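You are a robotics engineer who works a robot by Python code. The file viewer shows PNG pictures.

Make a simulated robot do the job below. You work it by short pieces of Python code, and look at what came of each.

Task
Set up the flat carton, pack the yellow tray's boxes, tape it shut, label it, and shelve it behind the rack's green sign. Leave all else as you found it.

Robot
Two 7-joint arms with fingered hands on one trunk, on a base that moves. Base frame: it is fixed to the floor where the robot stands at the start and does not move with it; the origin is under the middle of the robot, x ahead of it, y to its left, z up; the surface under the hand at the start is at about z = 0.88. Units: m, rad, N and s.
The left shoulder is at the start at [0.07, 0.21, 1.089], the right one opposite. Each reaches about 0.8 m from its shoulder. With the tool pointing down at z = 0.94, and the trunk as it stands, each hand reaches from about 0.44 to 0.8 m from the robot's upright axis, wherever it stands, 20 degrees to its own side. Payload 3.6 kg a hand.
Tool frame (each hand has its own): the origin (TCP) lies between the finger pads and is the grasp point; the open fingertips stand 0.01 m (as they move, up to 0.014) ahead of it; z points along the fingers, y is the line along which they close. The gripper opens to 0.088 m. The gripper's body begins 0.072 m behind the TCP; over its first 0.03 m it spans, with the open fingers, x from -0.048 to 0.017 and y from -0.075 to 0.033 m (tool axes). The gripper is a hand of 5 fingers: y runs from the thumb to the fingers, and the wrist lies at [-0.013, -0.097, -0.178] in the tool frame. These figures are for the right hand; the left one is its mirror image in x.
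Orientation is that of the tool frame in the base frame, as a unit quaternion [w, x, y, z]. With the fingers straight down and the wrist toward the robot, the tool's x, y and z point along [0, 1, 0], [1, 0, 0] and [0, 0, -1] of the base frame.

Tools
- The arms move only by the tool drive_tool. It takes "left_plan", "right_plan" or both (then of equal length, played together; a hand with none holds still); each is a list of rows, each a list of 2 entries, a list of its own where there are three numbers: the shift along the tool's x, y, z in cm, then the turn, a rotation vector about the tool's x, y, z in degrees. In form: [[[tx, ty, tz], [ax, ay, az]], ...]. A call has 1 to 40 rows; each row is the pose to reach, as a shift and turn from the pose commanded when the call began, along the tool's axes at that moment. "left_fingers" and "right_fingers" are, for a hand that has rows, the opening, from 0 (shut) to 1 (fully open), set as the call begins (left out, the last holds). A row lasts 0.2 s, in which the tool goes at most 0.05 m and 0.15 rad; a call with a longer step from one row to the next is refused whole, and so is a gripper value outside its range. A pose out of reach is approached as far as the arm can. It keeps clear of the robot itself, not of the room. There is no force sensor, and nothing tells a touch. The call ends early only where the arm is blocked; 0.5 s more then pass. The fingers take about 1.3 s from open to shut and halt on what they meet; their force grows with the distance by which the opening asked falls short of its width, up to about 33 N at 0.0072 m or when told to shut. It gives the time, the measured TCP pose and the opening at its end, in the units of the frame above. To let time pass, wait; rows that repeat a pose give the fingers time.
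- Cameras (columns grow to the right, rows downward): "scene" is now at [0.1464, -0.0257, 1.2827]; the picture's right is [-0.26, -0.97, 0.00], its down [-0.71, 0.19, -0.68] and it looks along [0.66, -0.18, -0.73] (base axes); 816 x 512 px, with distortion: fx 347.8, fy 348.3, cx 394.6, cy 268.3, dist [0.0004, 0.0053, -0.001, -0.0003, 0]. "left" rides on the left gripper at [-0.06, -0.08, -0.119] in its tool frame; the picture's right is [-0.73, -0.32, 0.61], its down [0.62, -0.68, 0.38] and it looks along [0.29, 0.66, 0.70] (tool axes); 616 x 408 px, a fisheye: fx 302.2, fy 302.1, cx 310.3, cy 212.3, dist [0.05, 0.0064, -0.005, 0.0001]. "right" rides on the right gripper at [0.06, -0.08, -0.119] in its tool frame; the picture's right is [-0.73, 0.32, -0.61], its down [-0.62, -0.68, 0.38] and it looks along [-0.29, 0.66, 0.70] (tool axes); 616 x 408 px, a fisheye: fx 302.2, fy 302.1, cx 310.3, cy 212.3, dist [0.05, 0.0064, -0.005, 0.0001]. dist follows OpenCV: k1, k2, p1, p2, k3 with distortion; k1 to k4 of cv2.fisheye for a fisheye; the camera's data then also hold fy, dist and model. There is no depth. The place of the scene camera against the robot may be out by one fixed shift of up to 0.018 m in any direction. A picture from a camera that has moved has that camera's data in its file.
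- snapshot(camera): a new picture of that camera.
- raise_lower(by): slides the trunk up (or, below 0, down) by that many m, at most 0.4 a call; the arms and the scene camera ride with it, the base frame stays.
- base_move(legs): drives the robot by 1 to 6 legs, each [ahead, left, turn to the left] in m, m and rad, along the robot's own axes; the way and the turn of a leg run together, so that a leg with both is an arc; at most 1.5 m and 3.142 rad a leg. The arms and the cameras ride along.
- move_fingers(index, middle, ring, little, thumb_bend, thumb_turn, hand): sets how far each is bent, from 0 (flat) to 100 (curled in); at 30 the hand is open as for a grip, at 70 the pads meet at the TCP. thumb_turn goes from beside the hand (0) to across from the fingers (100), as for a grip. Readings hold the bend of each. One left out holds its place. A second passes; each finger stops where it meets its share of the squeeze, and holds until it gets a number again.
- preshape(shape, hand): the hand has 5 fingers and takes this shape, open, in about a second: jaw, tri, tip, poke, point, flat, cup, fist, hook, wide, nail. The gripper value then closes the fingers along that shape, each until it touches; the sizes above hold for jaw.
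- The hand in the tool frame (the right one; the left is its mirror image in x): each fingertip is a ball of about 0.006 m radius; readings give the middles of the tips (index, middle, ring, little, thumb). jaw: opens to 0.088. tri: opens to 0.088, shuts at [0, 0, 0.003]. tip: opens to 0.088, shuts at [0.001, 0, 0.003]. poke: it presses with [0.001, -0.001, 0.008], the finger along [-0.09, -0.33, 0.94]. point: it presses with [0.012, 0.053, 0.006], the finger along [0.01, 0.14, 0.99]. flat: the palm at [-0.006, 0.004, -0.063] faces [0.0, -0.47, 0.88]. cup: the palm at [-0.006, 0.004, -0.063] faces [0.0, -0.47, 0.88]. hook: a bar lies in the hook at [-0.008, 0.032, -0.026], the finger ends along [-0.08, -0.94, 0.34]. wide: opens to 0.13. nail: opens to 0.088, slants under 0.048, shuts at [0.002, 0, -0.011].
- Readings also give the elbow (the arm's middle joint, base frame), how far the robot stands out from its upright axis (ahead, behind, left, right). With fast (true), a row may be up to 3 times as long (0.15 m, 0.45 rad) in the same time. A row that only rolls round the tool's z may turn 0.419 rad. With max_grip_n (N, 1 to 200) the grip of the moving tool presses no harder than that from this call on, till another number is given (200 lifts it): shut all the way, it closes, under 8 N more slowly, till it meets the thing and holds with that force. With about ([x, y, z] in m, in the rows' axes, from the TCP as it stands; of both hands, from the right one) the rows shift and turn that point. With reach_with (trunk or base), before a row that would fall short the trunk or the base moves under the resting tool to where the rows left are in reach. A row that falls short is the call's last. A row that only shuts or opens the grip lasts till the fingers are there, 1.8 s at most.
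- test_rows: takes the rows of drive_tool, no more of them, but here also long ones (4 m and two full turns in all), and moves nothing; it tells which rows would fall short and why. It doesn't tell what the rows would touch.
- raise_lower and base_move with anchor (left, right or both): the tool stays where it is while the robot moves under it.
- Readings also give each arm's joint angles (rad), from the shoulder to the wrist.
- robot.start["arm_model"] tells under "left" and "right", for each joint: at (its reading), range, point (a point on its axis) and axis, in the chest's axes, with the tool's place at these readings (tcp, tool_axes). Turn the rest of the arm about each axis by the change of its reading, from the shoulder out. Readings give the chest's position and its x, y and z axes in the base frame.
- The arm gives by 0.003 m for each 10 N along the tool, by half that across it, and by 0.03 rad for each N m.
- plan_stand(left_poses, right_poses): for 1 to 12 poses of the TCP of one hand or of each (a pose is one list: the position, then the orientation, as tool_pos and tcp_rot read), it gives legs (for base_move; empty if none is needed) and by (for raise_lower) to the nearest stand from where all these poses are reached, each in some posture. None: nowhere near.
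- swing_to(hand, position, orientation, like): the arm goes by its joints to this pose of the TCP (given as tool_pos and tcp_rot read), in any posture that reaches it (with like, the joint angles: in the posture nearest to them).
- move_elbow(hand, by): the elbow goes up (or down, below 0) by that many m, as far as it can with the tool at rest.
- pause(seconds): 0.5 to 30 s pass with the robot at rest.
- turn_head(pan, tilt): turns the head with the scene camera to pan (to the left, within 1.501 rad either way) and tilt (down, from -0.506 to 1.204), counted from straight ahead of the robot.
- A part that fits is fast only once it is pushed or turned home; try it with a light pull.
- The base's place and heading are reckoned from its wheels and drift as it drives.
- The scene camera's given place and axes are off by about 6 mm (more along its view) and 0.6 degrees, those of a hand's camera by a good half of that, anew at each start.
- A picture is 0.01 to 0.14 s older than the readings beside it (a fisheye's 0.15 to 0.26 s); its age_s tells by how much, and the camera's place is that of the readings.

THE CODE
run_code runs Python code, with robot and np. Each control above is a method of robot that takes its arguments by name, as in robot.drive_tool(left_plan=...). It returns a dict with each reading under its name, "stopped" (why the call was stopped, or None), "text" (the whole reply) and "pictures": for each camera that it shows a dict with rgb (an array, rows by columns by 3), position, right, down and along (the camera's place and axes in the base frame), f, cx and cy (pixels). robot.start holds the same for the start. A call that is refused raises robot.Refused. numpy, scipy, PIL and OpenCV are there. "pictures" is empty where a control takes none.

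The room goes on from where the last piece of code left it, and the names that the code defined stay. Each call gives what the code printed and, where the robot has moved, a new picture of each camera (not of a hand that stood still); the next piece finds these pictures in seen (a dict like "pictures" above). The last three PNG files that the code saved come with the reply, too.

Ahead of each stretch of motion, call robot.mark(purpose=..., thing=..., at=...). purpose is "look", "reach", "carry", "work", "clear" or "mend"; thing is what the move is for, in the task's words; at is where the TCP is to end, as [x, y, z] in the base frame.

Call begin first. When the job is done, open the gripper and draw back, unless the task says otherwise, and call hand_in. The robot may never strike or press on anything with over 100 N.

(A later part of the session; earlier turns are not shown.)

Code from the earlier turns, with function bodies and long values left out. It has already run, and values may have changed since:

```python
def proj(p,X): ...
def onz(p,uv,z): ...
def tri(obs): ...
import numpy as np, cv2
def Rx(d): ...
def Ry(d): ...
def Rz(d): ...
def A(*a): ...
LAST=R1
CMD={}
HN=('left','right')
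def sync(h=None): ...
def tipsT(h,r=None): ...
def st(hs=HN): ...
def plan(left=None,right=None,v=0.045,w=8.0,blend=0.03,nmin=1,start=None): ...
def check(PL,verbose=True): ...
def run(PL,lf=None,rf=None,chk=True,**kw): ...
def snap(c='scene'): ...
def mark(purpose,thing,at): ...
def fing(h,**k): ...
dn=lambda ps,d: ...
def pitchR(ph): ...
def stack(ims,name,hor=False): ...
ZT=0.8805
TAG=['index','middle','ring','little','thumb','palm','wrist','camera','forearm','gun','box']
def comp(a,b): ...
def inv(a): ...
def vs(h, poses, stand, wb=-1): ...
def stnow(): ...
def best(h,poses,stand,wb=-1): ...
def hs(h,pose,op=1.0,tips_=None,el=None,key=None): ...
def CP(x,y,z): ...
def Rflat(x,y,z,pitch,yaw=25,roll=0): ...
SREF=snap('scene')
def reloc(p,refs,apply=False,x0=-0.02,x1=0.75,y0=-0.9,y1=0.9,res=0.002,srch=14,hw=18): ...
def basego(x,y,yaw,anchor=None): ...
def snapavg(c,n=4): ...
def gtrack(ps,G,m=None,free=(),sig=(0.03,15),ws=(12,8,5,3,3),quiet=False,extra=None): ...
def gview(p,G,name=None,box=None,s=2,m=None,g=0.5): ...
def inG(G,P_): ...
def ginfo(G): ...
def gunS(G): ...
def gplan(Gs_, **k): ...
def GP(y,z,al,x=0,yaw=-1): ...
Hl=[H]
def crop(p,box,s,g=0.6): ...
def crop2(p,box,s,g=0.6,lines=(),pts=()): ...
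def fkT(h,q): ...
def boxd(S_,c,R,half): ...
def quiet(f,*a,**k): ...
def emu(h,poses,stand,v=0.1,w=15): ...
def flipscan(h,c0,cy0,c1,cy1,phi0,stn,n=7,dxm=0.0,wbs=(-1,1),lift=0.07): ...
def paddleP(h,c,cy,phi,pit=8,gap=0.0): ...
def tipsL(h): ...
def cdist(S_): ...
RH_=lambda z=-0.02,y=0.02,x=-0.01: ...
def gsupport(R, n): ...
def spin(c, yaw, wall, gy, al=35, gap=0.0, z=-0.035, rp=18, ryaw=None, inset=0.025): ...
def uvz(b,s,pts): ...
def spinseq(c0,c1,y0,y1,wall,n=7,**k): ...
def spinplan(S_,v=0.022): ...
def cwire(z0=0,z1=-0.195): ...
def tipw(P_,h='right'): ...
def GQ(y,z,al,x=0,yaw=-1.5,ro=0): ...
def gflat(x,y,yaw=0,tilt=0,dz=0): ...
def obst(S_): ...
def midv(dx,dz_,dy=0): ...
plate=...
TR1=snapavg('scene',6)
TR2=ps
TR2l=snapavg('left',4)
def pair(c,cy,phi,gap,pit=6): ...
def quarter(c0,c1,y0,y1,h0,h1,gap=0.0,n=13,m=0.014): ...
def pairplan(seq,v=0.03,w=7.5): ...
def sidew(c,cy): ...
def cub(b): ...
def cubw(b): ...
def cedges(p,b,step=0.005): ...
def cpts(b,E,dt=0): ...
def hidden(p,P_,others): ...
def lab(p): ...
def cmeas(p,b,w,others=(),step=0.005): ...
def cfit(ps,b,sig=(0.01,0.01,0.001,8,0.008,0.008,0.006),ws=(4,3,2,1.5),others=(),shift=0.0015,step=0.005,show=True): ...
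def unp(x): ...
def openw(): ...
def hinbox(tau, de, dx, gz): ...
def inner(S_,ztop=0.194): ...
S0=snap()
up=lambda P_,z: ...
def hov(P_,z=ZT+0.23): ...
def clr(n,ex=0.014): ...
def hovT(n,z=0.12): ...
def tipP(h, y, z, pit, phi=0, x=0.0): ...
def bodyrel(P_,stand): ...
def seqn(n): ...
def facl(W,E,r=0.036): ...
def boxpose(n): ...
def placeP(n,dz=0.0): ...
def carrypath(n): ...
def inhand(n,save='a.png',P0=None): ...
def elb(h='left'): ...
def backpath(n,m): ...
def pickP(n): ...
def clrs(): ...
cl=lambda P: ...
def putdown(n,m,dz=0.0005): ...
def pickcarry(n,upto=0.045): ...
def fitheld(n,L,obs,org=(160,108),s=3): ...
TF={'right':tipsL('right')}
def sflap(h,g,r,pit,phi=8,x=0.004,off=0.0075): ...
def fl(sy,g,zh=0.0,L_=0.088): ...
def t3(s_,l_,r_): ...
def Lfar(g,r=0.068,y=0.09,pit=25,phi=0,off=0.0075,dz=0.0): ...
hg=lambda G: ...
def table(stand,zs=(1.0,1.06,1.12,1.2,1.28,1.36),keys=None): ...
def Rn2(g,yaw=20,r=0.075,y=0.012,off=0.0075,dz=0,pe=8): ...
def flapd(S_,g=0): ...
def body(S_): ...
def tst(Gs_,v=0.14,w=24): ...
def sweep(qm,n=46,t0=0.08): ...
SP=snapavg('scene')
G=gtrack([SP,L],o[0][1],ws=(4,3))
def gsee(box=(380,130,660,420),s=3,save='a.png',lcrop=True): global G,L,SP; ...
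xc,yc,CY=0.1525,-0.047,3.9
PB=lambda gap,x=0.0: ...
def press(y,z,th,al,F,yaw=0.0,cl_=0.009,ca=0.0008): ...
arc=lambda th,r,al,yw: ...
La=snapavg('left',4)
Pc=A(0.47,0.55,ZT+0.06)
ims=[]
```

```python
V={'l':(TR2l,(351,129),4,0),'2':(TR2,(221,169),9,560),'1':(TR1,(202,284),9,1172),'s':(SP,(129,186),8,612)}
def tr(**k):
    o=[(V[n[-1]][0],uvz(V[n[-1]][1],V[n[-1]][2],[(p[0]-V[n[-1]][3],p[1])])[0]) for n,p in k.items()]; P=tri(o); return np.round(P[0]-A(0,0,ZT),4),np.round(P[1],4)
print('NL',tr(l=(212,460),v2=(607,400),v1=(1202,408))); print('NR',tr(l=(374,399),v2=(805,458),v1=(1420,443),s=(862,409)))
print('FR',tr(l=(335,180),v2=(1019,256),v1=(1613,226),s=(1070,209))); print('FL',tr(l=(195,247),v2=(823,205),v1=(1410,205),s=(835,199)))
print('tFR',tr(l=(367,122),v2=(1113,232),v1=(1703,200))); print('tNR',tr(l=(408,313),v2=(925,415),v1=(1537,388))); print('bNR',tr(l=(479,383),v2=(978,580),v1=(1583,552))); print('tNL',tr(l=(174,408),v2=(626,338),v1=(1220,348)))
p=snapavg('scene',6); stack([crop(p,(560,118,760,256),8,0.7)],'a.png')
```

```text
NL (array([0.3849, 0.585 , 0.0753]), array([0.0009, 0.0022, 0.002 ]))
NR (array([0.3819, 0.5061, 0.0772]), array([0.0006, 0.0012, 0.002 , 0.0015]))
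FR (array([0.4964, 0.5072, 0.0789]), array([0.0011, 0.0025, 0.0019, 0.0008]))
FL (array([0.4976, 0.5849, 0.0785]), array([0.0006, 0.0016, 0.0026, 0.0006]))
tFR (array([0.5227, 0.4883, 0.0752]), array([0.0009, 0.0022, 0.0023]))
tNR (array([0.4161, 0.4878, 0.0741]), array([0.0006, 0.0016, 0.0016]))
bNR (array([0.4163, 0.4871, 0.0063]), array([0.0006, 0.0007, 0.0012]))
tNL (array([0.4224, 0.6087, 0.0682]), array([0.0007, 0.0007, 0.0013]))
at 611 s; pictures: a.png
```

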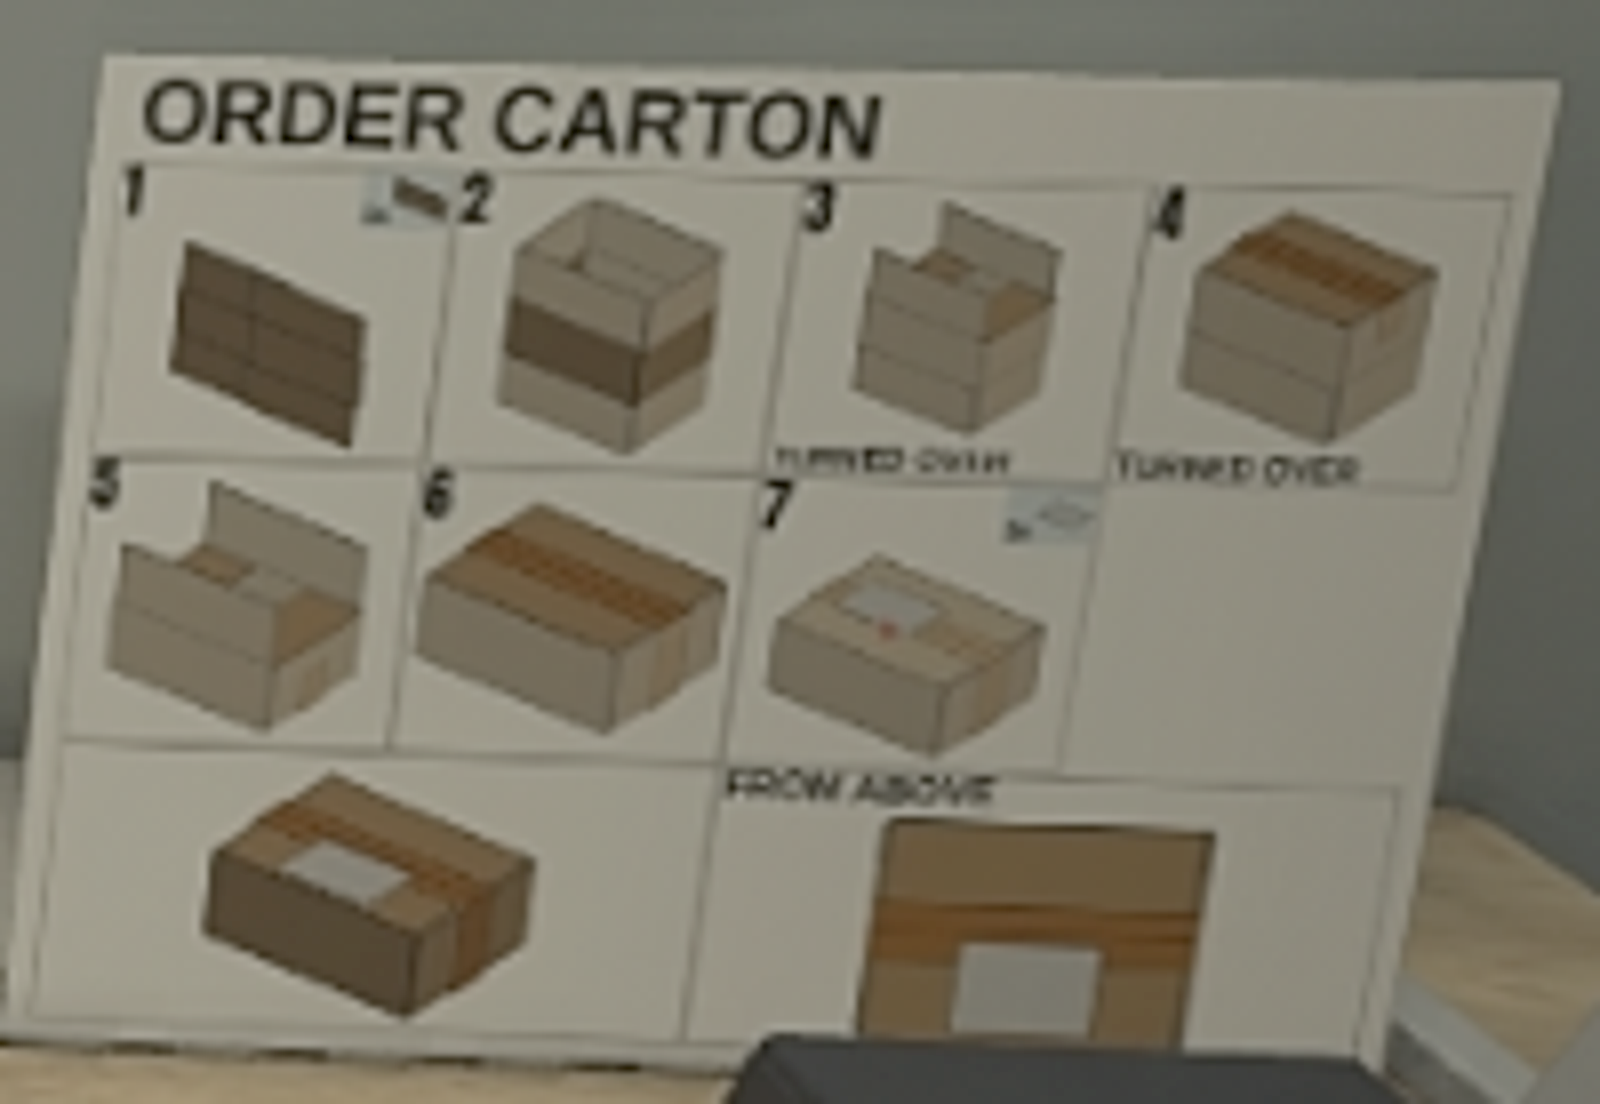

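```python
H=Hl[0]; print(ginfo(G))
def gput(x,y,yaw=0,tilt=9,roll=0,dz=0.0):
    R=Rz(yaw)@Rx(tilt)@Ry(roll); low=(plate@R.T)[:,2].min(); return (A(x,y,ZT+dz-low),R)
tl_=tipsL('left')
for tilt in (4,6,9):
  for roll in (-8,0,9):
    G_=gput(0.424,-0.0855,0,tilt,roll); S_=hs('left',hg(G_),tips_=tl_); lo=S_[:,2]-S_[:,3]-ZT; print(tilt,roll,hg(G_)[0][2]-ZT,{t:round(float(lo[S_[:,4]==i].min()),3) for i,t in enumerate(TAG[:8])})
LP=lambda yaw,ph: (A(0.395,0.546,ZT+0.072),Rz(yaw)@pitchR(ph))
LQ=lambda yaw,ph: (CP(-0.046,0.045,0.025),Rz(yaw+CY-90)@pitchR(ph))
RP=[Rflat(-0.046,y,0.004,35,40) for y in(-0.04,0.04)]
res=[]
for x in (-0.32,-0.28,-0.24):
  for y in np.arange(-0.1,0.31,0.05):
    for yaw in (-40,-30,-20,-10,0,10):
      for z in (1.1,1.19,1.28):
        s_=(x,y,yaw,z); f=lambda h,pp:round(float(max(best(h,pp,s_,wb=w)[1].min() for w in(1,-1))),2)
        mg=f('left',[hg(gput(0.424,-0.0855,0,7,0))]); 
        ml=max((min(f('left',[LP(a,28)]),f('left',[LQ(a,38)])),a) for a in(0,20,40)); mr=f('right',RP)
        res.append((min(mg,ml[0],mr),mg,ml,mr,np.round(s_,2).tolist()))
res.sort(key=lambda r:-r[0]); print(*res[:8],sep='\n')
res.sort(key=lambda r:-min(r[1],r[2][0])); print(*res[:5],sep='\n')
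```

```text
hand in gun: p [ 0.038   0.2204 -0.0457] yaw,tau,pit [-38.6  10.   11.3]
[[ 0.0025  0.2158 -0.0425]
 [-0.0111  0.2445 -0.0172]
 [ 0.0121  0.2472 -0.0176]
 [ 0.0089  0.261  -0.0167]
 [-0.0066  0.2085 -0.0448]]
handle centre in tool [[-0.0274, 0.0158, -0.0392], [-0.0043, -0.0017, -0.0468], [0.0188, -0.0193, -0.0545]]
(array([ 0.038 ,  0.2204, -0.0457]), array([[ 0.614 ,  0.7879,  0.0468],
       [ 0.7701, -0.5851, -0.2543],
       [-0.173 ,  0.1922, -0.966 ]]))
4 -8 0.006945058553390782 {'index': 0.003, 'middle': 0.021, 'ring': 0.03, 'little': 0.031, 'thumb': -0.001, 'palm': 0.059, 'wrist': 0.067, 'camera': 0.09}
4 0 0.0005570603583882061 {'index': -0.003, 'middle': 0.015, 'ring': 0.021, 'little': 0.023, 'thumb': -0.006, 'palm': 0.05, 'wrist': 0.066, 'camera': 0.101}
4 9 0.0009291836143604515 {'index': -0.002, 'middle': 0.014, 'ring': 0.017, 'little': 0.02, 'thumb': -0.004, 'palm': 0.046, 'wrist': 0.07, 'camera': 0.118}
6 -8 0.014835053565644851 {'index': 0.011, 'middle': 0.029, 'ring': 0.038, 'little': 0.04, 'thumb': 0.006, 'palm': 0.068, 'wrist': 0.077, 'camera': 0.099}
6 0 0.008664973294129408 {'index': 0.005, 'middle': 0.023, 'ring': 0.03, 'little': 0.032, 'thumb': 0.002, 'palm': 0.059, 'wrist': 0.076, 'camera': 0.11}
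6 9 0.00594297715306058 {'index': 0.003, 'middle': 0.02, 'ring': 0.023, 'little': 0.026, 'thumb': 0.001, 'palm': 0.052, 'wrist': 0.076, 'camera': 0.123}
9 -8 0.026789390672277036 {'index': 0.023, 'middle': 0.042, 'ring': 0.051, 'little': 0.054, 'thumb': 0.018, 'palm': 0.08, 'wrist': 0.091, 'camera': 0.112}
9 0 0.020803964681391784 {'index': 0.017, 'middle': 0.035, 'ring': 0.042, 'little': 0.046, 'thumb': 0.013, 'palm': 0.073, 'wrist': 0.09, 'camera': 0.123}
9 9 0.015815455210249296 {'index': 0.013, 'middle': 0.03, 'ring': 0.033, 'little': 0.037, 'thumb': 0.01, 'palm': 0.063, 'wrist': 0.089, 'camera': 0.134}
(0.55, 0.9, (0.55, 0), 0.57, [-0.28, 0.3, -40.0, 1.28])
(0.51, 0.63, (0.56, 0), 0.51, [-0.28, 0.25, -30.0, 1.28])
(0.48, 0.83, (0.49, 0), 0.48, [-0.28, 0.3, -30.0, 1.19])
(0.48, 0.93, (0.6, 0), 0.48, [-0.24, 0.3, -30.0, 1.28])
(0.47, 0.47, (0.54, 0), 0.6, [-0.32, 0.25, -40.0, 1.28])
(0.47, 0.95, (0.47, 0), 0.58, [-0.24, 0.3, -40.0, 1.28])
(0.45, 0.71, (0.45, 0), 0.64, [-0.32, 0.2, -40.0, 1.28])
(0.45, 0.81, (0.45, 0), 0.49, [-0.32, 0.3, -40.0, 1.19])
(0.48, 0.93, (0.6, 0), 0.48, [-0.24, 0.3, -30.0, 1.28])
(0.24, 0.64, (0.6, 0), 0.24, [-0.24, 0.25, -20.0, 1.28])
(0.51, 0.63, (0.56, 0), 0.51, [-0.28, 0.25, -30.0, 1.28])
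(0.55, 0.9, (0.55, 0), 0.57, [-0.28, 0.3, -40.0, 1.28])
(0.28, 0.73, (0.54, 0), 0.28, [-0.24, 0.3, -20.0, 1.19])
at 611 s; pictures: none, as the robot has not moved
```

```python
ST3=(-0.29,0.23,-32,1.26)
G1=GP(0.30,0.055,26,yaw=1.5); G2=(A(0.30,0.03,1.03),Rz(5)@Rx(7))
print(np.linalg.norm(G1[0]-CP(0,0.132,-0.05)))
for s_ in (stnow(),ST3):
    q,m,e,w=best('left',[hg(G2),hg(gput(0.424,-0.0855,0,8,0))],s_,wb=-1); print(q,m)
def flip(q): q=np.array(q,float); q[0]+=np.pi*(1 if q[0]<0 else -1); q[1]=np.pi-q[1]; q[2]+=np.pi*(1 if q[2]<0 else -1); return q
Q,M,E,W=vs('left',[hg(G1)],stnow(),wb=1); qn=np.array(LAST['left_joint angles']); c_=[(np.abs(flip(Q[0,k])-qn).sum(),k) for k in range(31) if M[0,k]>0]+[(np.abs(Q[0,k]-qn).sum(),-k) for k in range(31) if M[0,k]>0]; k=min(c_)[1]; q1=flip(Q[0,k]) if k>0 else Q[0,-k]; print(k,q1,qn)
q2=best('left',[hg(G2)],stnow(),wb=-1)[0][0]
pj=[fkT('left',q1+(q2-q1)*t) for t in np.linspace(0,1,13)[1:-1]]
PL=plan(left=[hg(G1)]+pj+[hg(G2)],blend=0.03); print(len(PL['left'])); check(PL)
for P_ in PL['left'][::2]:
    G_=comp(P_,inv(H)); S_=np.vstack([gunS(G_),hs('left',P_,tips_=tl_)]); print(G_[0].round(2),P_[0].round(2),round(float((S_[:,2]-S_[:,3]).min()-ZT),3),body(S_))
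```

```text
0.19811360377318868
[[ 1.5259  1.5002 -1.5805  1.244   2.0067 -0.8521 -0.5178]
 [ 1.1564  0.5249  0.6101  0.3349  0.3034 -1.1369 -1.0421]] [ 0.5616 -1.112 ]
[[ 0.3195  1.2941 -0.4436  2.0254  0.8892 -0.9147  0.7033]
 [ 1.1175  0.7006 -1.3951  0.9116  1.3147 -0.5121  0.1697]] [0.4879 0.8767]
4 [ 2.0526  2.246  -1.7234  1.3856 -0.1758  1.1294  0.5094] [ 2.129  2.36  -1.95   1.653 -0.15   0.946  0.326]
20
20 rows: every row is in reach
[0.13 0.2  0.99] [0.16 0.38 1.12] 0.097 (0.102, 'gun')
[0.15 0.25 1.05] [0.17 0.44 1.18] 0.16 (0.168, 'gun')
[0.25 0.26 1.14] [0.22 0.47 1.23] 0.219 (0.215, 'gun')
[0.34 0.28 1.2 ] [0.27 0.49 1.25] 0.243 (0.281, 'gun')
[0.4  0.28 1.2 ] [0.32 0.49 1.23] 0.251 (0.313, 'gun')
[0.44 0.26 1.16] [0.35 0.47 1.18] 0.248 (0.301, 'gun')
[0.44 0.22 1.11] [0.36 0.43 1.13] 0.206 (0.257, 'gun')
[0.41 0.16 1.06] [0.36 0.38 1.08] 0.159 (0.197, 'gun')
[0.37 0.09 1.04] [0.35 0.32 1.04] 0.13 (0.129, 'gun')
[0.31 0.04 1.03] [0.32 0.27 1.02] 0.123 (0.07, 'gun')
at 611 s; pictures: scene
```

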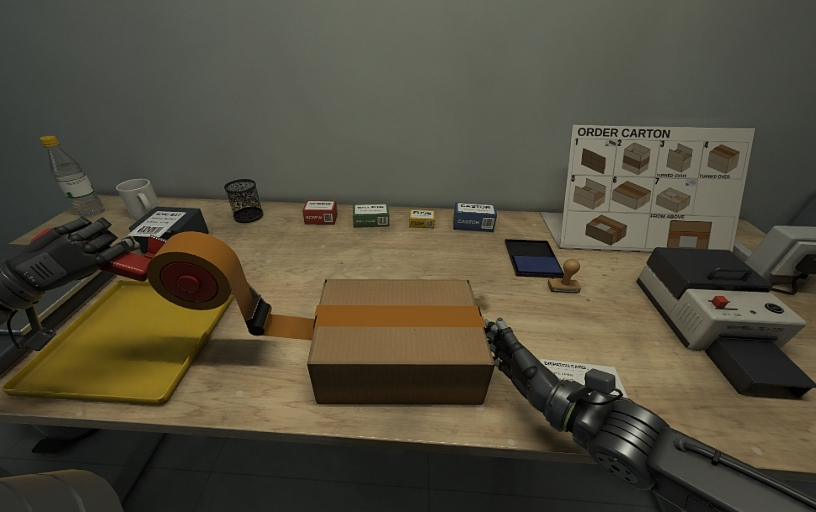

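```python
RR=Rflat(-0.04,-0.17,0.05,25,45); c=CMD['right']
PR=plan(right=[PB(0.03),RR],v=0.02)['right']; N=len(PL['left']); PL['right']=(PR+[PR[-1]]*N)[:N]; print(len(PR),[body(hs('right',P_,tips_=TF['right']))[0] for P_ in PR])
print(best('right',[RR],ST3,wb=1)[:2],best('right',[RR],ST3,wb=-1)[:2])
mark('work','tape on the carton',hg(G1)[0])
if check(PL):
    run({h:PL[h][:3] for h in HN}); S1=snap(); mark('carry','tape gun',hg(G2)[0]); run({h:PL[h][3:] for h in HN}); st()
    gsee(box=(180,140,520,420),s=4,lcrop=False); stack([crop(S1,(0,140,520,420),3,0.6)],'b.png')
```

```text
16 [0.011, 0.025, 0.029, 0.031, 0.035, 0.038, 0.041, 0.044, 0.047, 0.05, 0.053, 0.055, 0.056, 0.056, 0.055, 0.055]
(array([[ 1.6546,  0.8486, -1.9826,  1.2378, -0.6731,  1.0119,  1.7625]]), array([0.4018])) (array([[ 1.6546,  0.8486, -1.9826,  1.2378,  2.4685, -1.0121, -1.379 ]]), array([0.3939]))
20 rows: every row is in reach
left p [0.3195 0.2553 1.0112] err mm [ 1.2 -1.5 -0.4] deg [-0.1  0.3  0.2] w 0.0 bend [75.0, 92.0, 87.0, 89.0, 72.0, 90.0] 
   q [-0.637, 2.29, -0.457, 1.262, 0.695, 0.672, 1.59] elbow [-0.01   0.272  1.332]
right p [ 0.0594 -0.28    1.0108] err mm [-0.2 -0.7 -1.7] deg [ 0.3  0.  -0. ] w 0.0001 bend [0.0, 0.0, 0.0, 0.0, 32.0, 0.0] 
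   q [2.229, 0.325, -2.527, 1.744, -0.03, 0.368, 1.95] elbow [-0.233 -0.443  1.356]
chest [-0.3872 -0.0412  1.1921] t 616.5
cmd [0.1524 0.0668 0.0475] [90.  83.  91.1] arm [0.1545 0.0651 0.0477] [92.9 83.1 94.2] seen [0.1431 0.0682 0.0518] [103.6  83.2 102.2] score 208
at 616 s; pictures: scene, right, left, a.png, b.png
```

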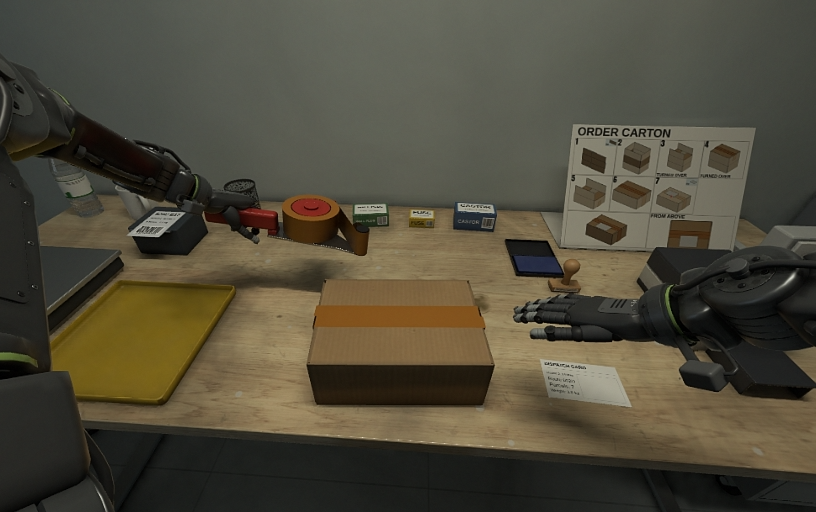

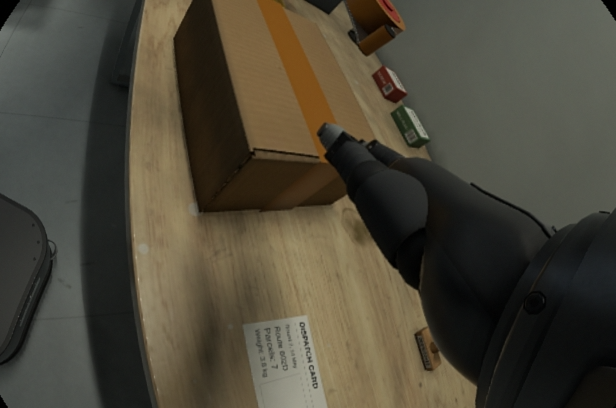

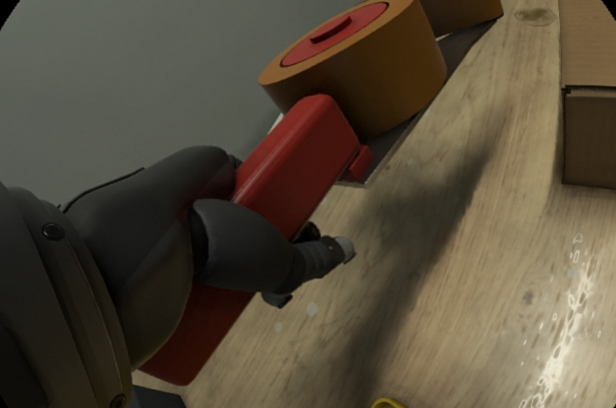

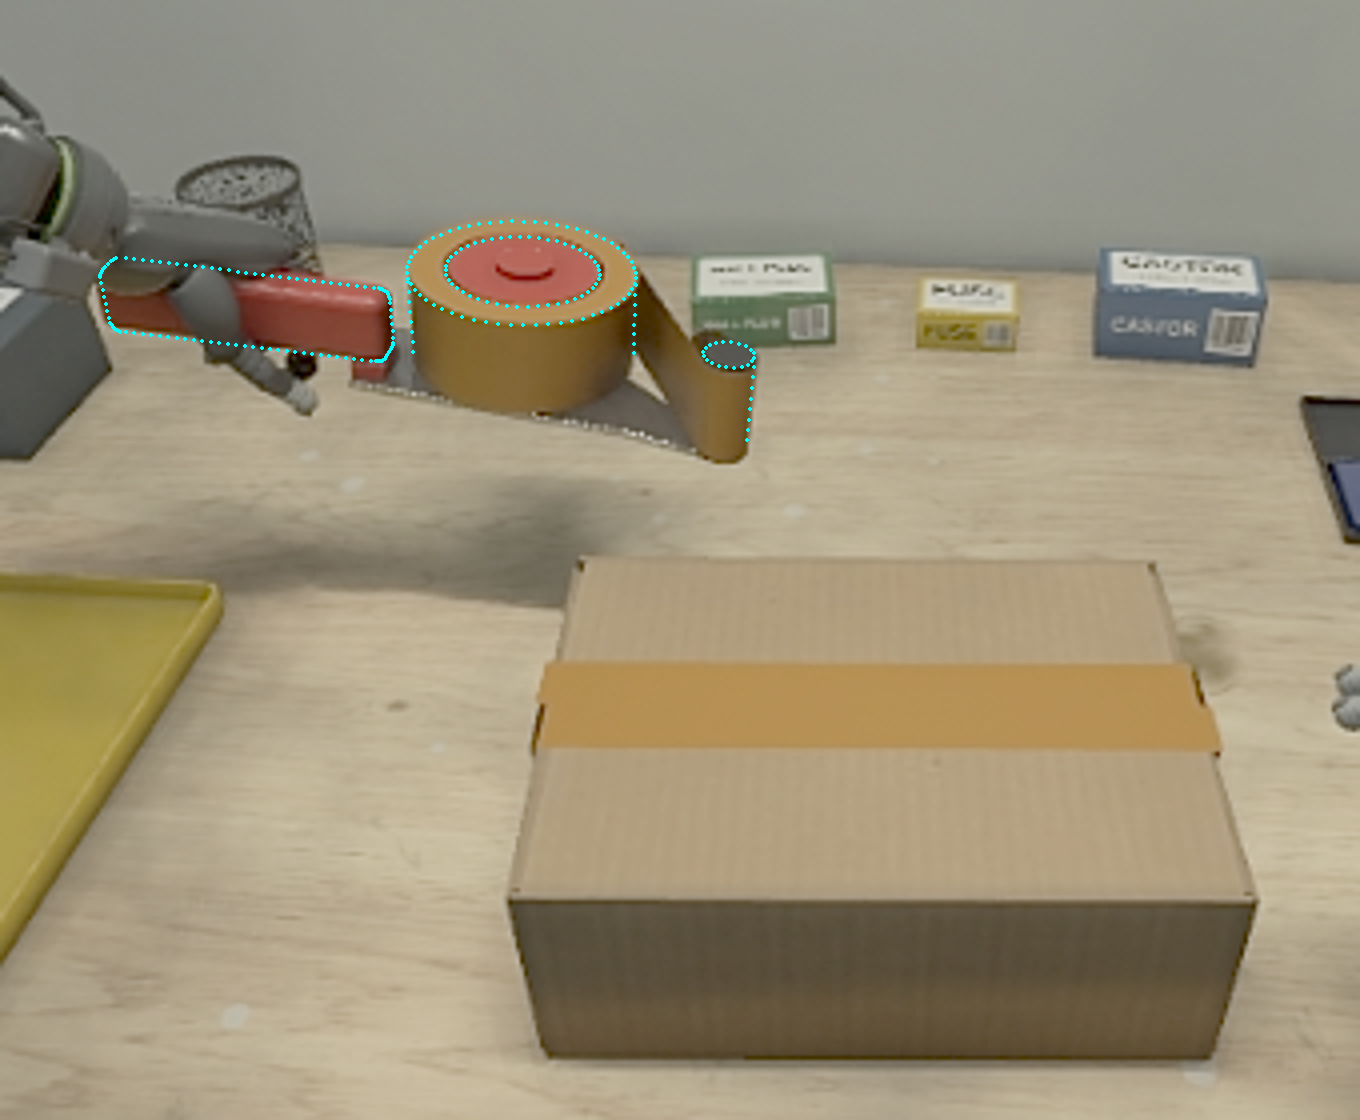

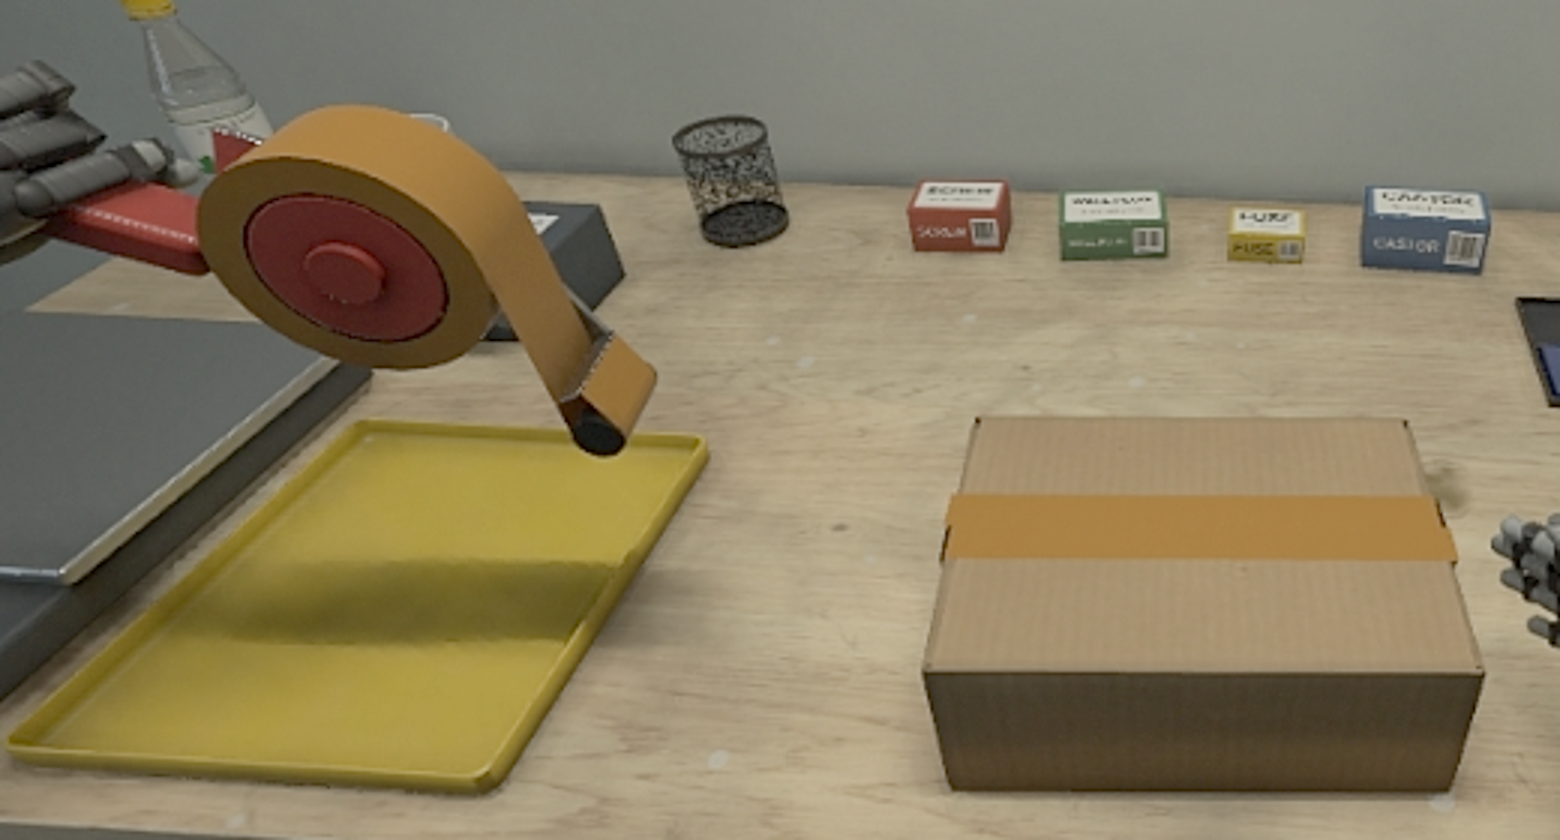

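```python
am=robot.start['arm_model']['left']; print([k for k in am.keys()]); 
for k in am:
    if k in('range','ranges'): print(am[k])
H=Hl[0]
Gh=gput(0.428,-0.087,0,8,0)
for s_ in (ST3,(-0.29,0.15,-30,1.26),(-0.28,0.05,-26,1.19)):
    print(s_,emu('left',[hg(G2),up(hg(Gh),0.04),hg(Gh),up(hg(Gh),0.1),(A(0.33,0.54,ZT+0.1),pitchR(28)),LP(0,28)],s_))
```

```text
['at', 'range', 'point', 'axis', 'slides', 'tcp', 'tool_axes', 'ax', 'pt', 'rg', 'R0', 'q4', 'w0', 'd4', 'wt']
[[-1.15192, 2.96706], [-0.40143, 2.56563], [-2.56563, 2.56563], [0.03491, 2.51327], [-2.86234, 2.86234], [-1.41372, 1.41372], [-3.00197, 3.00197]]
(-0.29, 0.23, -32, 1.26) (False, '13 rows: left hand would fall short: row 5, 6, 7 (row 5: joint 1 at its end (1 is at the shoulder); short by 0.042 m and 0.017 rad; another posture of the arm reaches the last pose; with reach_with the robot looks for a place from which the rows are in reach)\n')
(-0.29, 0.15, -30, 1.26) (False, '12 rows: left hand would fall short: row 5, 6 (row 5: joint 1 at its end (1 is at the shoulder); short by 0.081 m and 0.035 rad; another posture of the arm reaches the last pose; with reach_with the robot looks for a place from which the rows are in reach)\n')
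(-0.28, 0.05, -26, 1.19) (False, '12 rows: left hand would fall short: row 10, 11, 12 (row 10: joint 7 at its end (1 is at the shoulder); short by 0.031 m and 0.087 rad; another posture of the arm reaches the last pose; with reach_with the robot looks for a place from which the rows are in reach)\n')
at 616 s; pictures: scene
```

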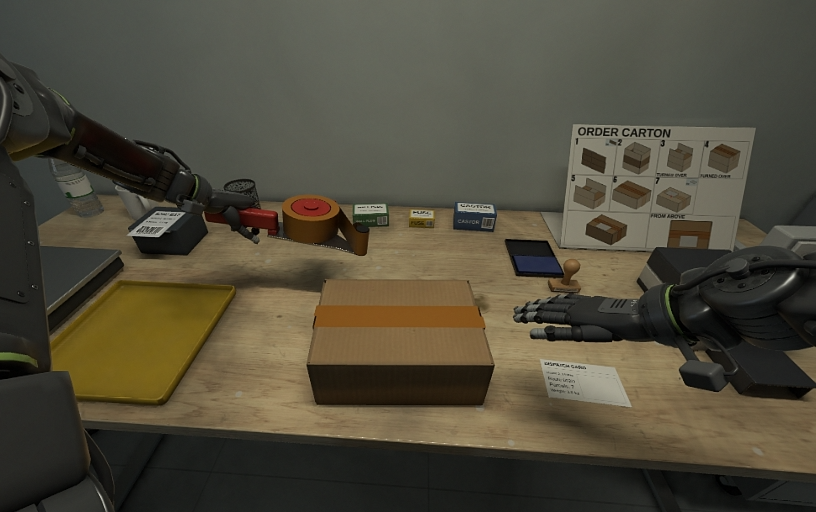

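```python
out=[]
for x in (-0.28,-0.25):
  for y in (0.15,0.2,0.25):
    for yaw in (-30,-40,-48):
      for z in (1.12,1.19):
        s_=(x,y,yaw,z); f=lambda h,pp:round(float(max(best(h,pp,s_,wb=w)[1].min() for w in(1,-1))),2)
        ml=min(f('left',[LP(0,28)]),f('left',[LQ(0,38)])); mr=f('right',RP+[RR])
        if min(ml,mr)<0.15: continue
        ok,tx=emu('left',[hg(G2),up(hg(Gh),0.04),up(hg(Gh),-0.01)],s_); out.append((ok,ml,mr,s_,'' if ok else tx[40:130]))
print(*out,sep='\n')
```

```text
(False, 0.16, 0.3, (-0.28, 0.15, -30, 1.19), '6 (row 6: joint 1, 2 at its end (1 is at the shoulder); short by 0.025 m and 0.0 rad; anot')
(False, 0.25, 0.36, (-0.28, 0.2, -30, 1.19), '5, 6 (row 5: joint 1, 2 at its end (1 is at the shoulder); short by 0.012 m and 0.0 rad; a')
(False, 0.26, 0.19, (-0.28, 0.25, -30, 1.12), '6, 7 (row 6: joint 1, 2 at its end (1 is at the shoulder); short by 0.005 m and 0.0 rad; a')
(False, 0.36, 0.27, (-0.28, 0.25, -30, 1.19), '6, 7 (row 6: joint 1, 2 at its end (1 is at the shoulder); short by 0.039 m and 0.017 rad;')
(False, 0.23, 0.26, (-0.28, 0.25, -40, 1.19), '6 (row 6: joint 1 at its end (1 is at the shoulder); short by 0.02 m and 0.0 rad; another ')
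(False, 0.17, 0.25, (-0.25, 0.2, -30, 1.19), '7 (row 7: joint 1, 2 at its end (1 is at the shoulder); short by 0.028 m and 0.0 rad; anot')
(False, 0.18, 0.21, (-0.25, 0.25, -30, 1.12), '7 (row 7: joint 1, 2 at its end (1 is at the shoulder); short by 0.005 m and 0.0 rad; anot')
(False, 0.28, 0.29, (-0.25, 0.25, -30, 1.19), '6, 7 (row 6: joint 1, 2 at its end (1 is at the shoulder); short by 0.021 m and 0.0 rad; a')
(True, 0.16, 0.28, (-0.25, 0.25, -40, 1.19), '')
at 616 s; pictures: scene
```

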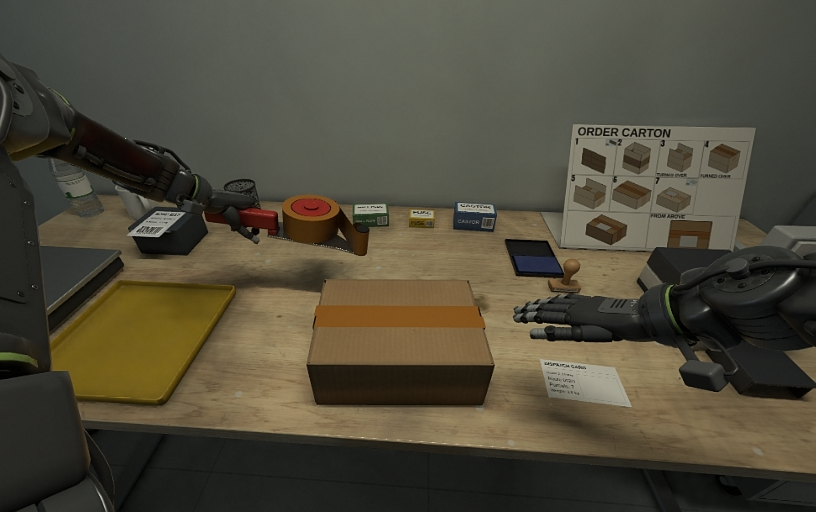

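```python
print(onz(S0,(190,415),0.0),onz(S0,(220,380),0.0))
out=[]
for s_ in [(-0.25,0.25,-40,1.15),(-0.27,0.25,-40,1.15),(-0.27,0.22,-40,1.15),(-0.27,0.28,-40,1.15),(-0.27,0.25,-45,1.19),(-0.25,0.22,-40,1.19),(-0.27,0.2,-40,1.19),(-0.27,0.25,-36,1.12)]:
    f=lambda h,pp,z:round(float(max(best(h,pp,(*s_[:3],z),wb=w)[1].min() for w in(1,-1))),2)
    ok,tx=emu('left',[hg(G2),up(hg(Gh),0.04),dn(hg(Gh),A(0.015,0,-0.012))],s_); print(s_,ok,[(f('left',[LP(0,28)],z),f('left',[LQ(0,38)],z),f('right',RP+[RR],z)) for z in(s_[3],1.28)],'' if ok else tx[40:130])
```

```text
[[0.0556 0.9044 0.    ]] [[0.236  0.8922 0.    ]]
(-0.25, 0.25, -40, 1.15) True [(0.53, 0.08, 0.24), (0.62, 0.38, 0.34)] 
(-0.27, 0.25, -40, 1.15) True [(0.59, 0.13, 0.22), (0.68, 0.42, 0.31)] 
(-0.27, 0.22, -40, 1.15) True [(0.66, 0.07, 0.25), (0.72, 0.36, 0.4)] 
(-0.27, 0.28, -40, 1.15) True [(0.53, 0.21, 0.11), (0.67, 0.48, 0.24)] 
(-0.27, 0.25, -45, 1.19) True [(0.55, 0.14, 0.22), (0.62, 0.36, 0.29)] 
(-0.25, 0.22, -40, 1.19) True [(0.6, 0.09, 0.32), (0.66, 0.32, 0.42)] 
(-0.27, 0.2, -40, 1.19) True [(0.63, 0.1, 0.35), (0.69, 0.33, 0.45)] 
(-0.27, 0.25, -36, 1.12) True [(0.53, 0.15, 0.2), (0.73, 0.46, 0.35)]
at 616 s; pictures: scene
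```

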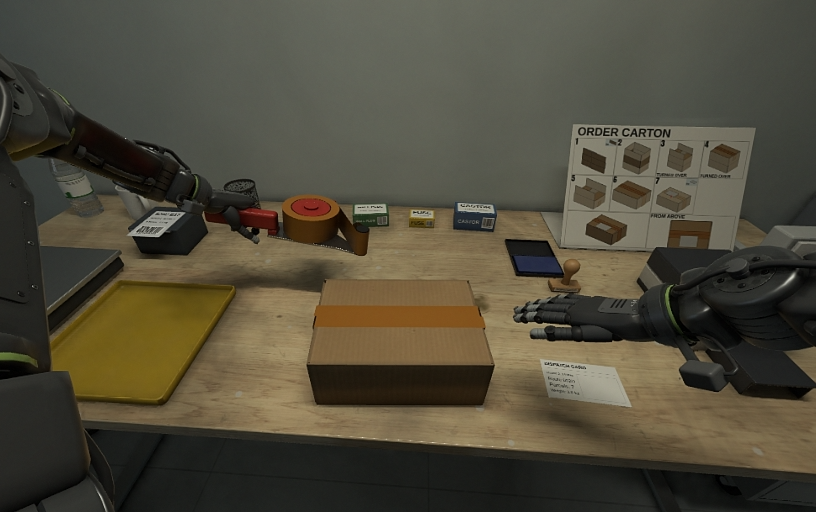

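```python
ST3=(-0.27,0.21,-41,1.19); print('cup',onz(SP,(247,214),ZT))
s0=stnow(); T_=comp((A(ST3[0],ST3[1],0),Rz(ST3[2])),inv((A(s0[0],s0[1],0),Rz(s0[2])))); Pn=comp(T_,CMD['left']); Sg=np.vstack([gunS(comp(Pn,inv(H))),hs('left',Pn,tips_=tl_)])
cup=onz(SP,(247,214),ZT)[0]; print(Pn[0],boxd(Sg,cup+A(0,0,0.05),np.eye(3),A(0.045,0.045,0.055)).min())
ok,tx=emu('left',[up(hg(Gh),0.04),dn(hg(Gh),A(0.01,0,-0.01))],ST3); print(tx)
if ok:
    mark('carry','tape gun',hg(Gh)[0]); r=basego(*ST3[:3],anchor='right'); print(r['stopped']); st()
    SP=snapavg('scene'); print(reloc(SP,[SREF,S0],apply=False))
```

```text
cup [[0.6348 0.4263 0.8805]]
[0.4886 0.3151 1.0116] 0.09612162345480793
3 rows: every row is in reach

stand [ -0.269   0.213 -41.186   1.192]
None
left p [0.4896 0.3162 1.0122] err mm [0. 0. 0.] deg [0. 0. 0.] w 0.0 bend [75.0, 92.0, 87.0, 89.0, 72.0, 90.0] 
   q [-0.637, 2.288, -0.459, 1.26, 0.695, 0.674, 1.59] elbow [0.176 0.417 1.329]
right p [ 0.0587 -0.2776  1.0123] err mm [-0.2 -0.7 -1.7] deg [ 0.3  0.  -0. ] w 0.0001 bend [0.0, 0.0, 0.0, 0.0, 32.0, 0.0] 
   q [2.039, 0.52, -2.478, 1.274, -0.14, 0.97, 1.578] elbow [-0.257 -0.26   1.296]
chest [-0.269   0.2134  1.1925] t 622.5
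reloc n 425 inl 222 d mm [ 1.5 -6.3] deg 0.1 rms 1.33 span [ 0.04 -0.56] [0.69 0.72]
[ 0.0015 -0.0063  0.1042]
at 623 s; pictures: scene, left
```

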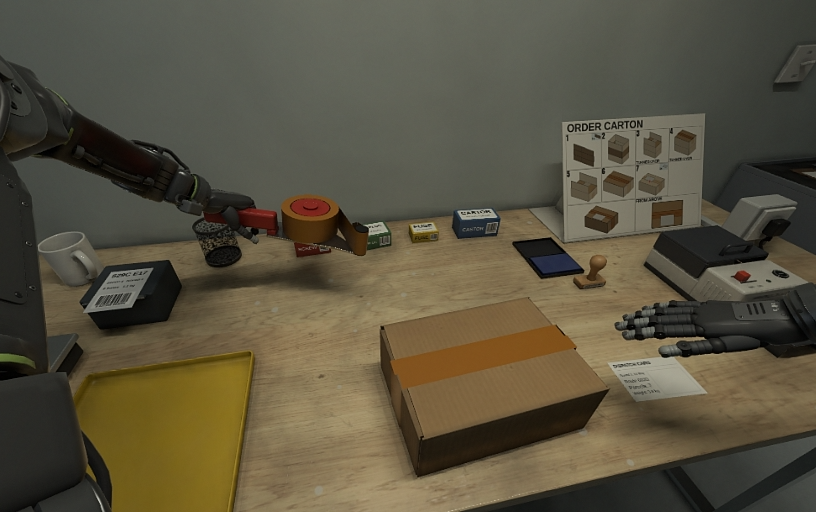

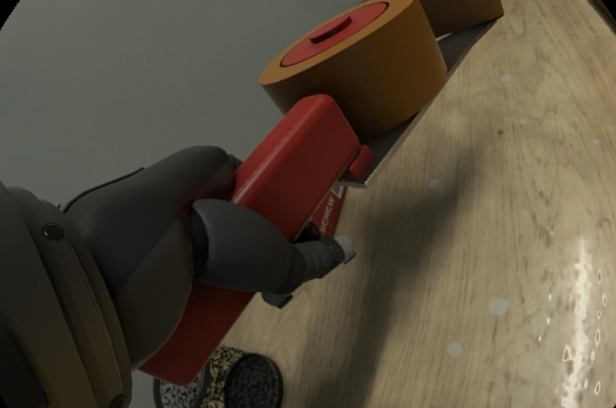

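```python
reloc(SP,[SREF,S0],apply=True)
for h in HN: sync(h)
gsee(save=None); H=Hl[0]
Gh=gput(0.427,-0.087,0,7.5,2); P_=hg(Gh); print(P_[0]-A(0,0,ZT))
run(plan(left=[up(P_,0.03),up(P_,0.001)],v=0.04,blend=0.02)); st(); gsee(box=(240,170,540,340),s=5,lcrop=False); print(G[0],(G[0]+plate@G[1].T)[:,2].min()-ZT,tipsT('left')[:,2]-ZT)
```

```text
reloc n 425 inl 222 d mm [ 1.5 -6.3] deg 0.1 rms 1.33 span [ 0.04 -0.56] [0.69 0.72]
cmd [0.2607 0.1312 0.0525] [101.1  83.3  84.5] arm [0.2607 0.1312 0.0525] [101.1  83.3  84.5] seen [0.2612 0.1303 0.0522] [103.7  83.1  87.4] score 223
[0.4656 0.137  0.0115]
left p [0.4646 0.1363 0.8938] err mm [-0.9 -0.7  0.8] deg [-0.7  0.4  0.1] w 0.0 bend [75.0, 93.0, 87.0, 89.0, 72.0, 91.0] 
   q [-1.115, 2.269, 0.288, 1.419, 0.853, -0.072, 1.511] elbow [0.217 0.365 1.255]
right p [ 0.0605 -0.2836  1.0128] err mm [-0.2  0.2  0.5] deg [0. 0. 0.] w 0.0001 bend [0.0, 0.0, 0.0, 0.0, 32.0, 0.0] 
   q [2.04, 0.52, -2.48, 1.278, -0.141, 0.969, 1.578] elbow [-0.255 -0.267  1.296]
chest [-0.2684  0.2065  1.1925] t 624.5
cmd [ 0.2711 -0.0586 -0.0697] [104.8  82.2 101.1] arm [ 0.2706 -0.059  -0.0661] [109.1  82.7 105.4] seen [ 0.2641 -0.0552 -0.0686] [112.8  81.8 107.1] score 221
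[ 0.4197 -0.0841  0.9139] 0.002020431944473322 [0.0164 0.0454 0.0471 0.0467 0.0139]
at 625 s; pictures: scene, left, a.png
```

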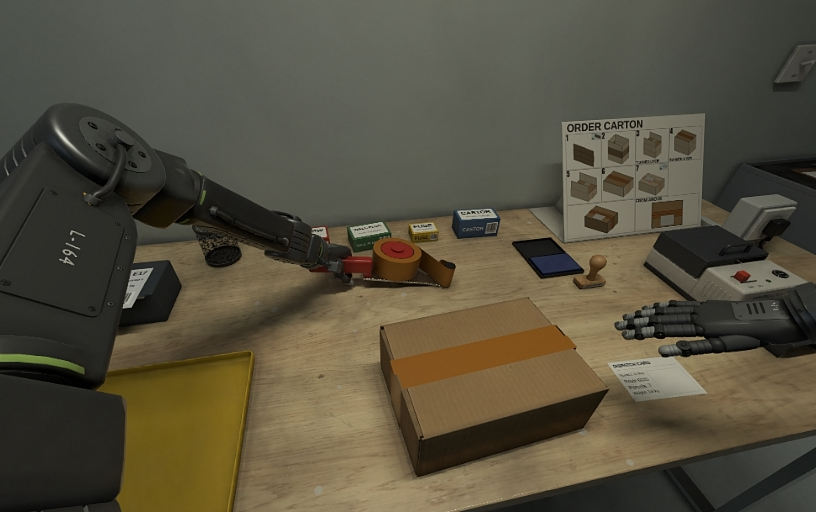

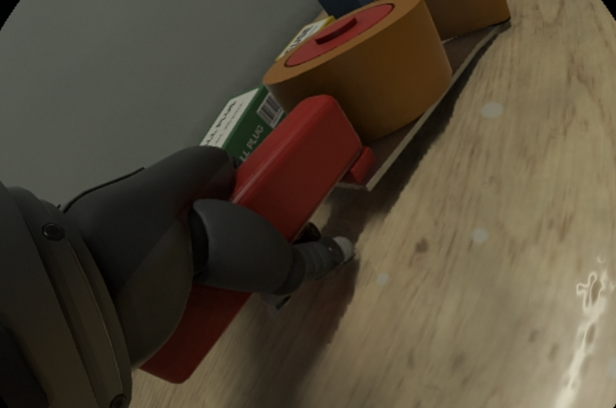

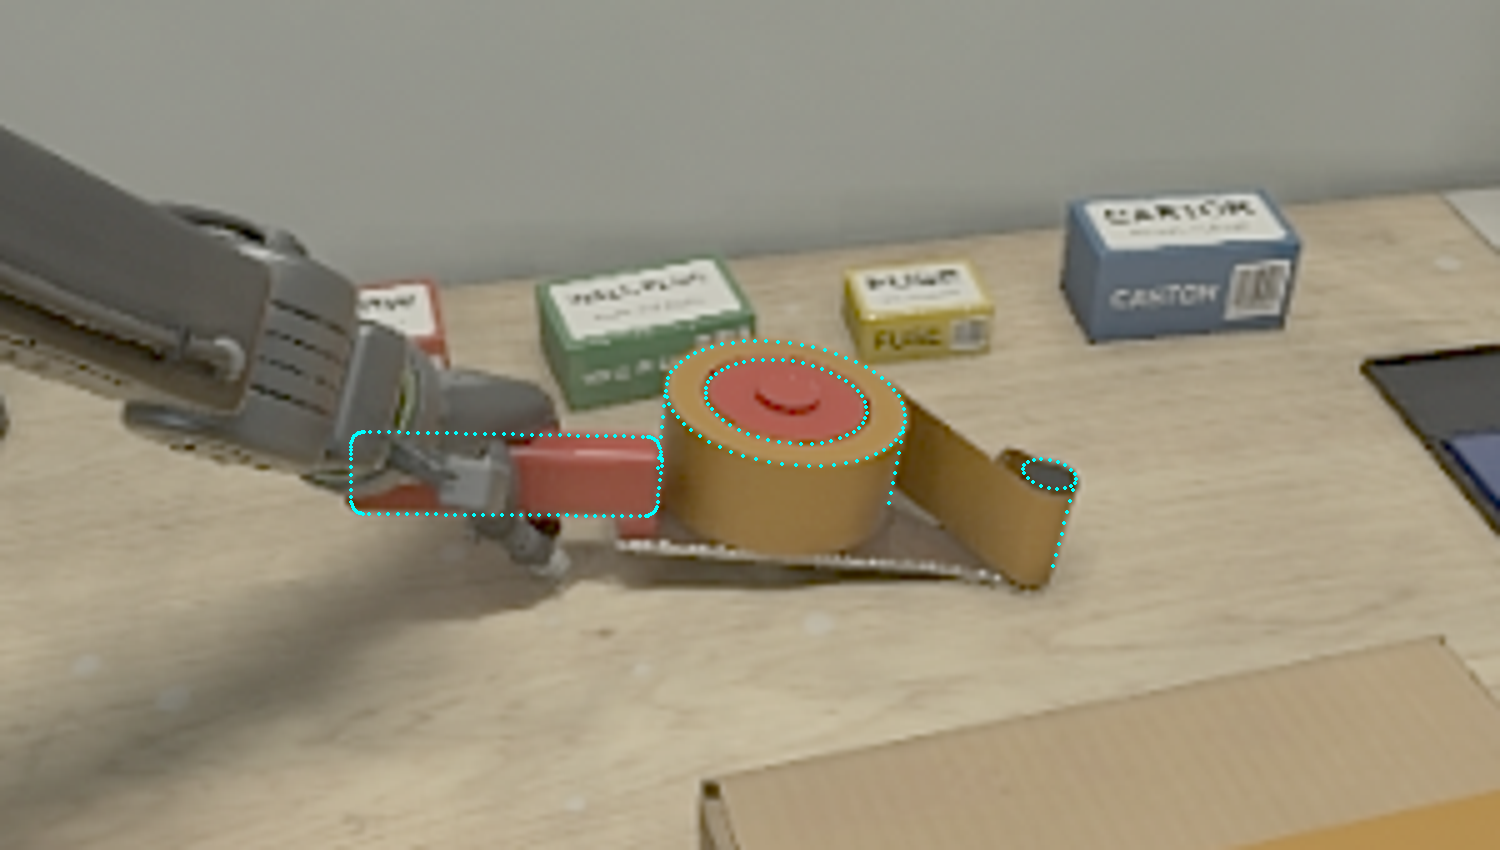

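```python
mark('clear','tape gun',up(P_,0.08)[0]); fing('left',index=45,middle=45,ring=45,little=45,thumb_bend=45,thumb_turn=90); print(LAST['left_bend'])
if max(LAST['left_bend'][:4])>52: fing('left',index=45,middle=45,ring=45,little=45,thumb_bend=45); print(LAST['left_bend'])
L=snapavg('left'); SP=snapavg('scene'); G=gtrack([SP,L],(A(0.42,-0.085,0.911),Rz(-1)),ws=(16,10,6,4,3)); print(inG(G,tipsT('left')))
stack([gview(L,G,s=2),gview(SP,G,box=(240,170,490,340),s=3)],'a.png',hor=True)
```

```text
[45.0, 49.0, 56.0, 64.0, 47.0, 90.0]
[45.0, 45.0, 45.0, 46.0, 44.0, 91.0]
gun n [248, 210] med 0.56 p [ 0.4156 -0.0803  0.9122] rot [-0.1 -0.4 -1.5] {}
[[ 0.0375  0.1937 -0.0183]
 [ 0.0437  0.2063 -0.0194]
 [ 0.0524  0.2173 -0.0176]
 [ 0.0601  0.2301 -0.0081]
 [-0.0256  0.2258 -0.0247]]
at 627 s; pictures: scene, left, a.png
```

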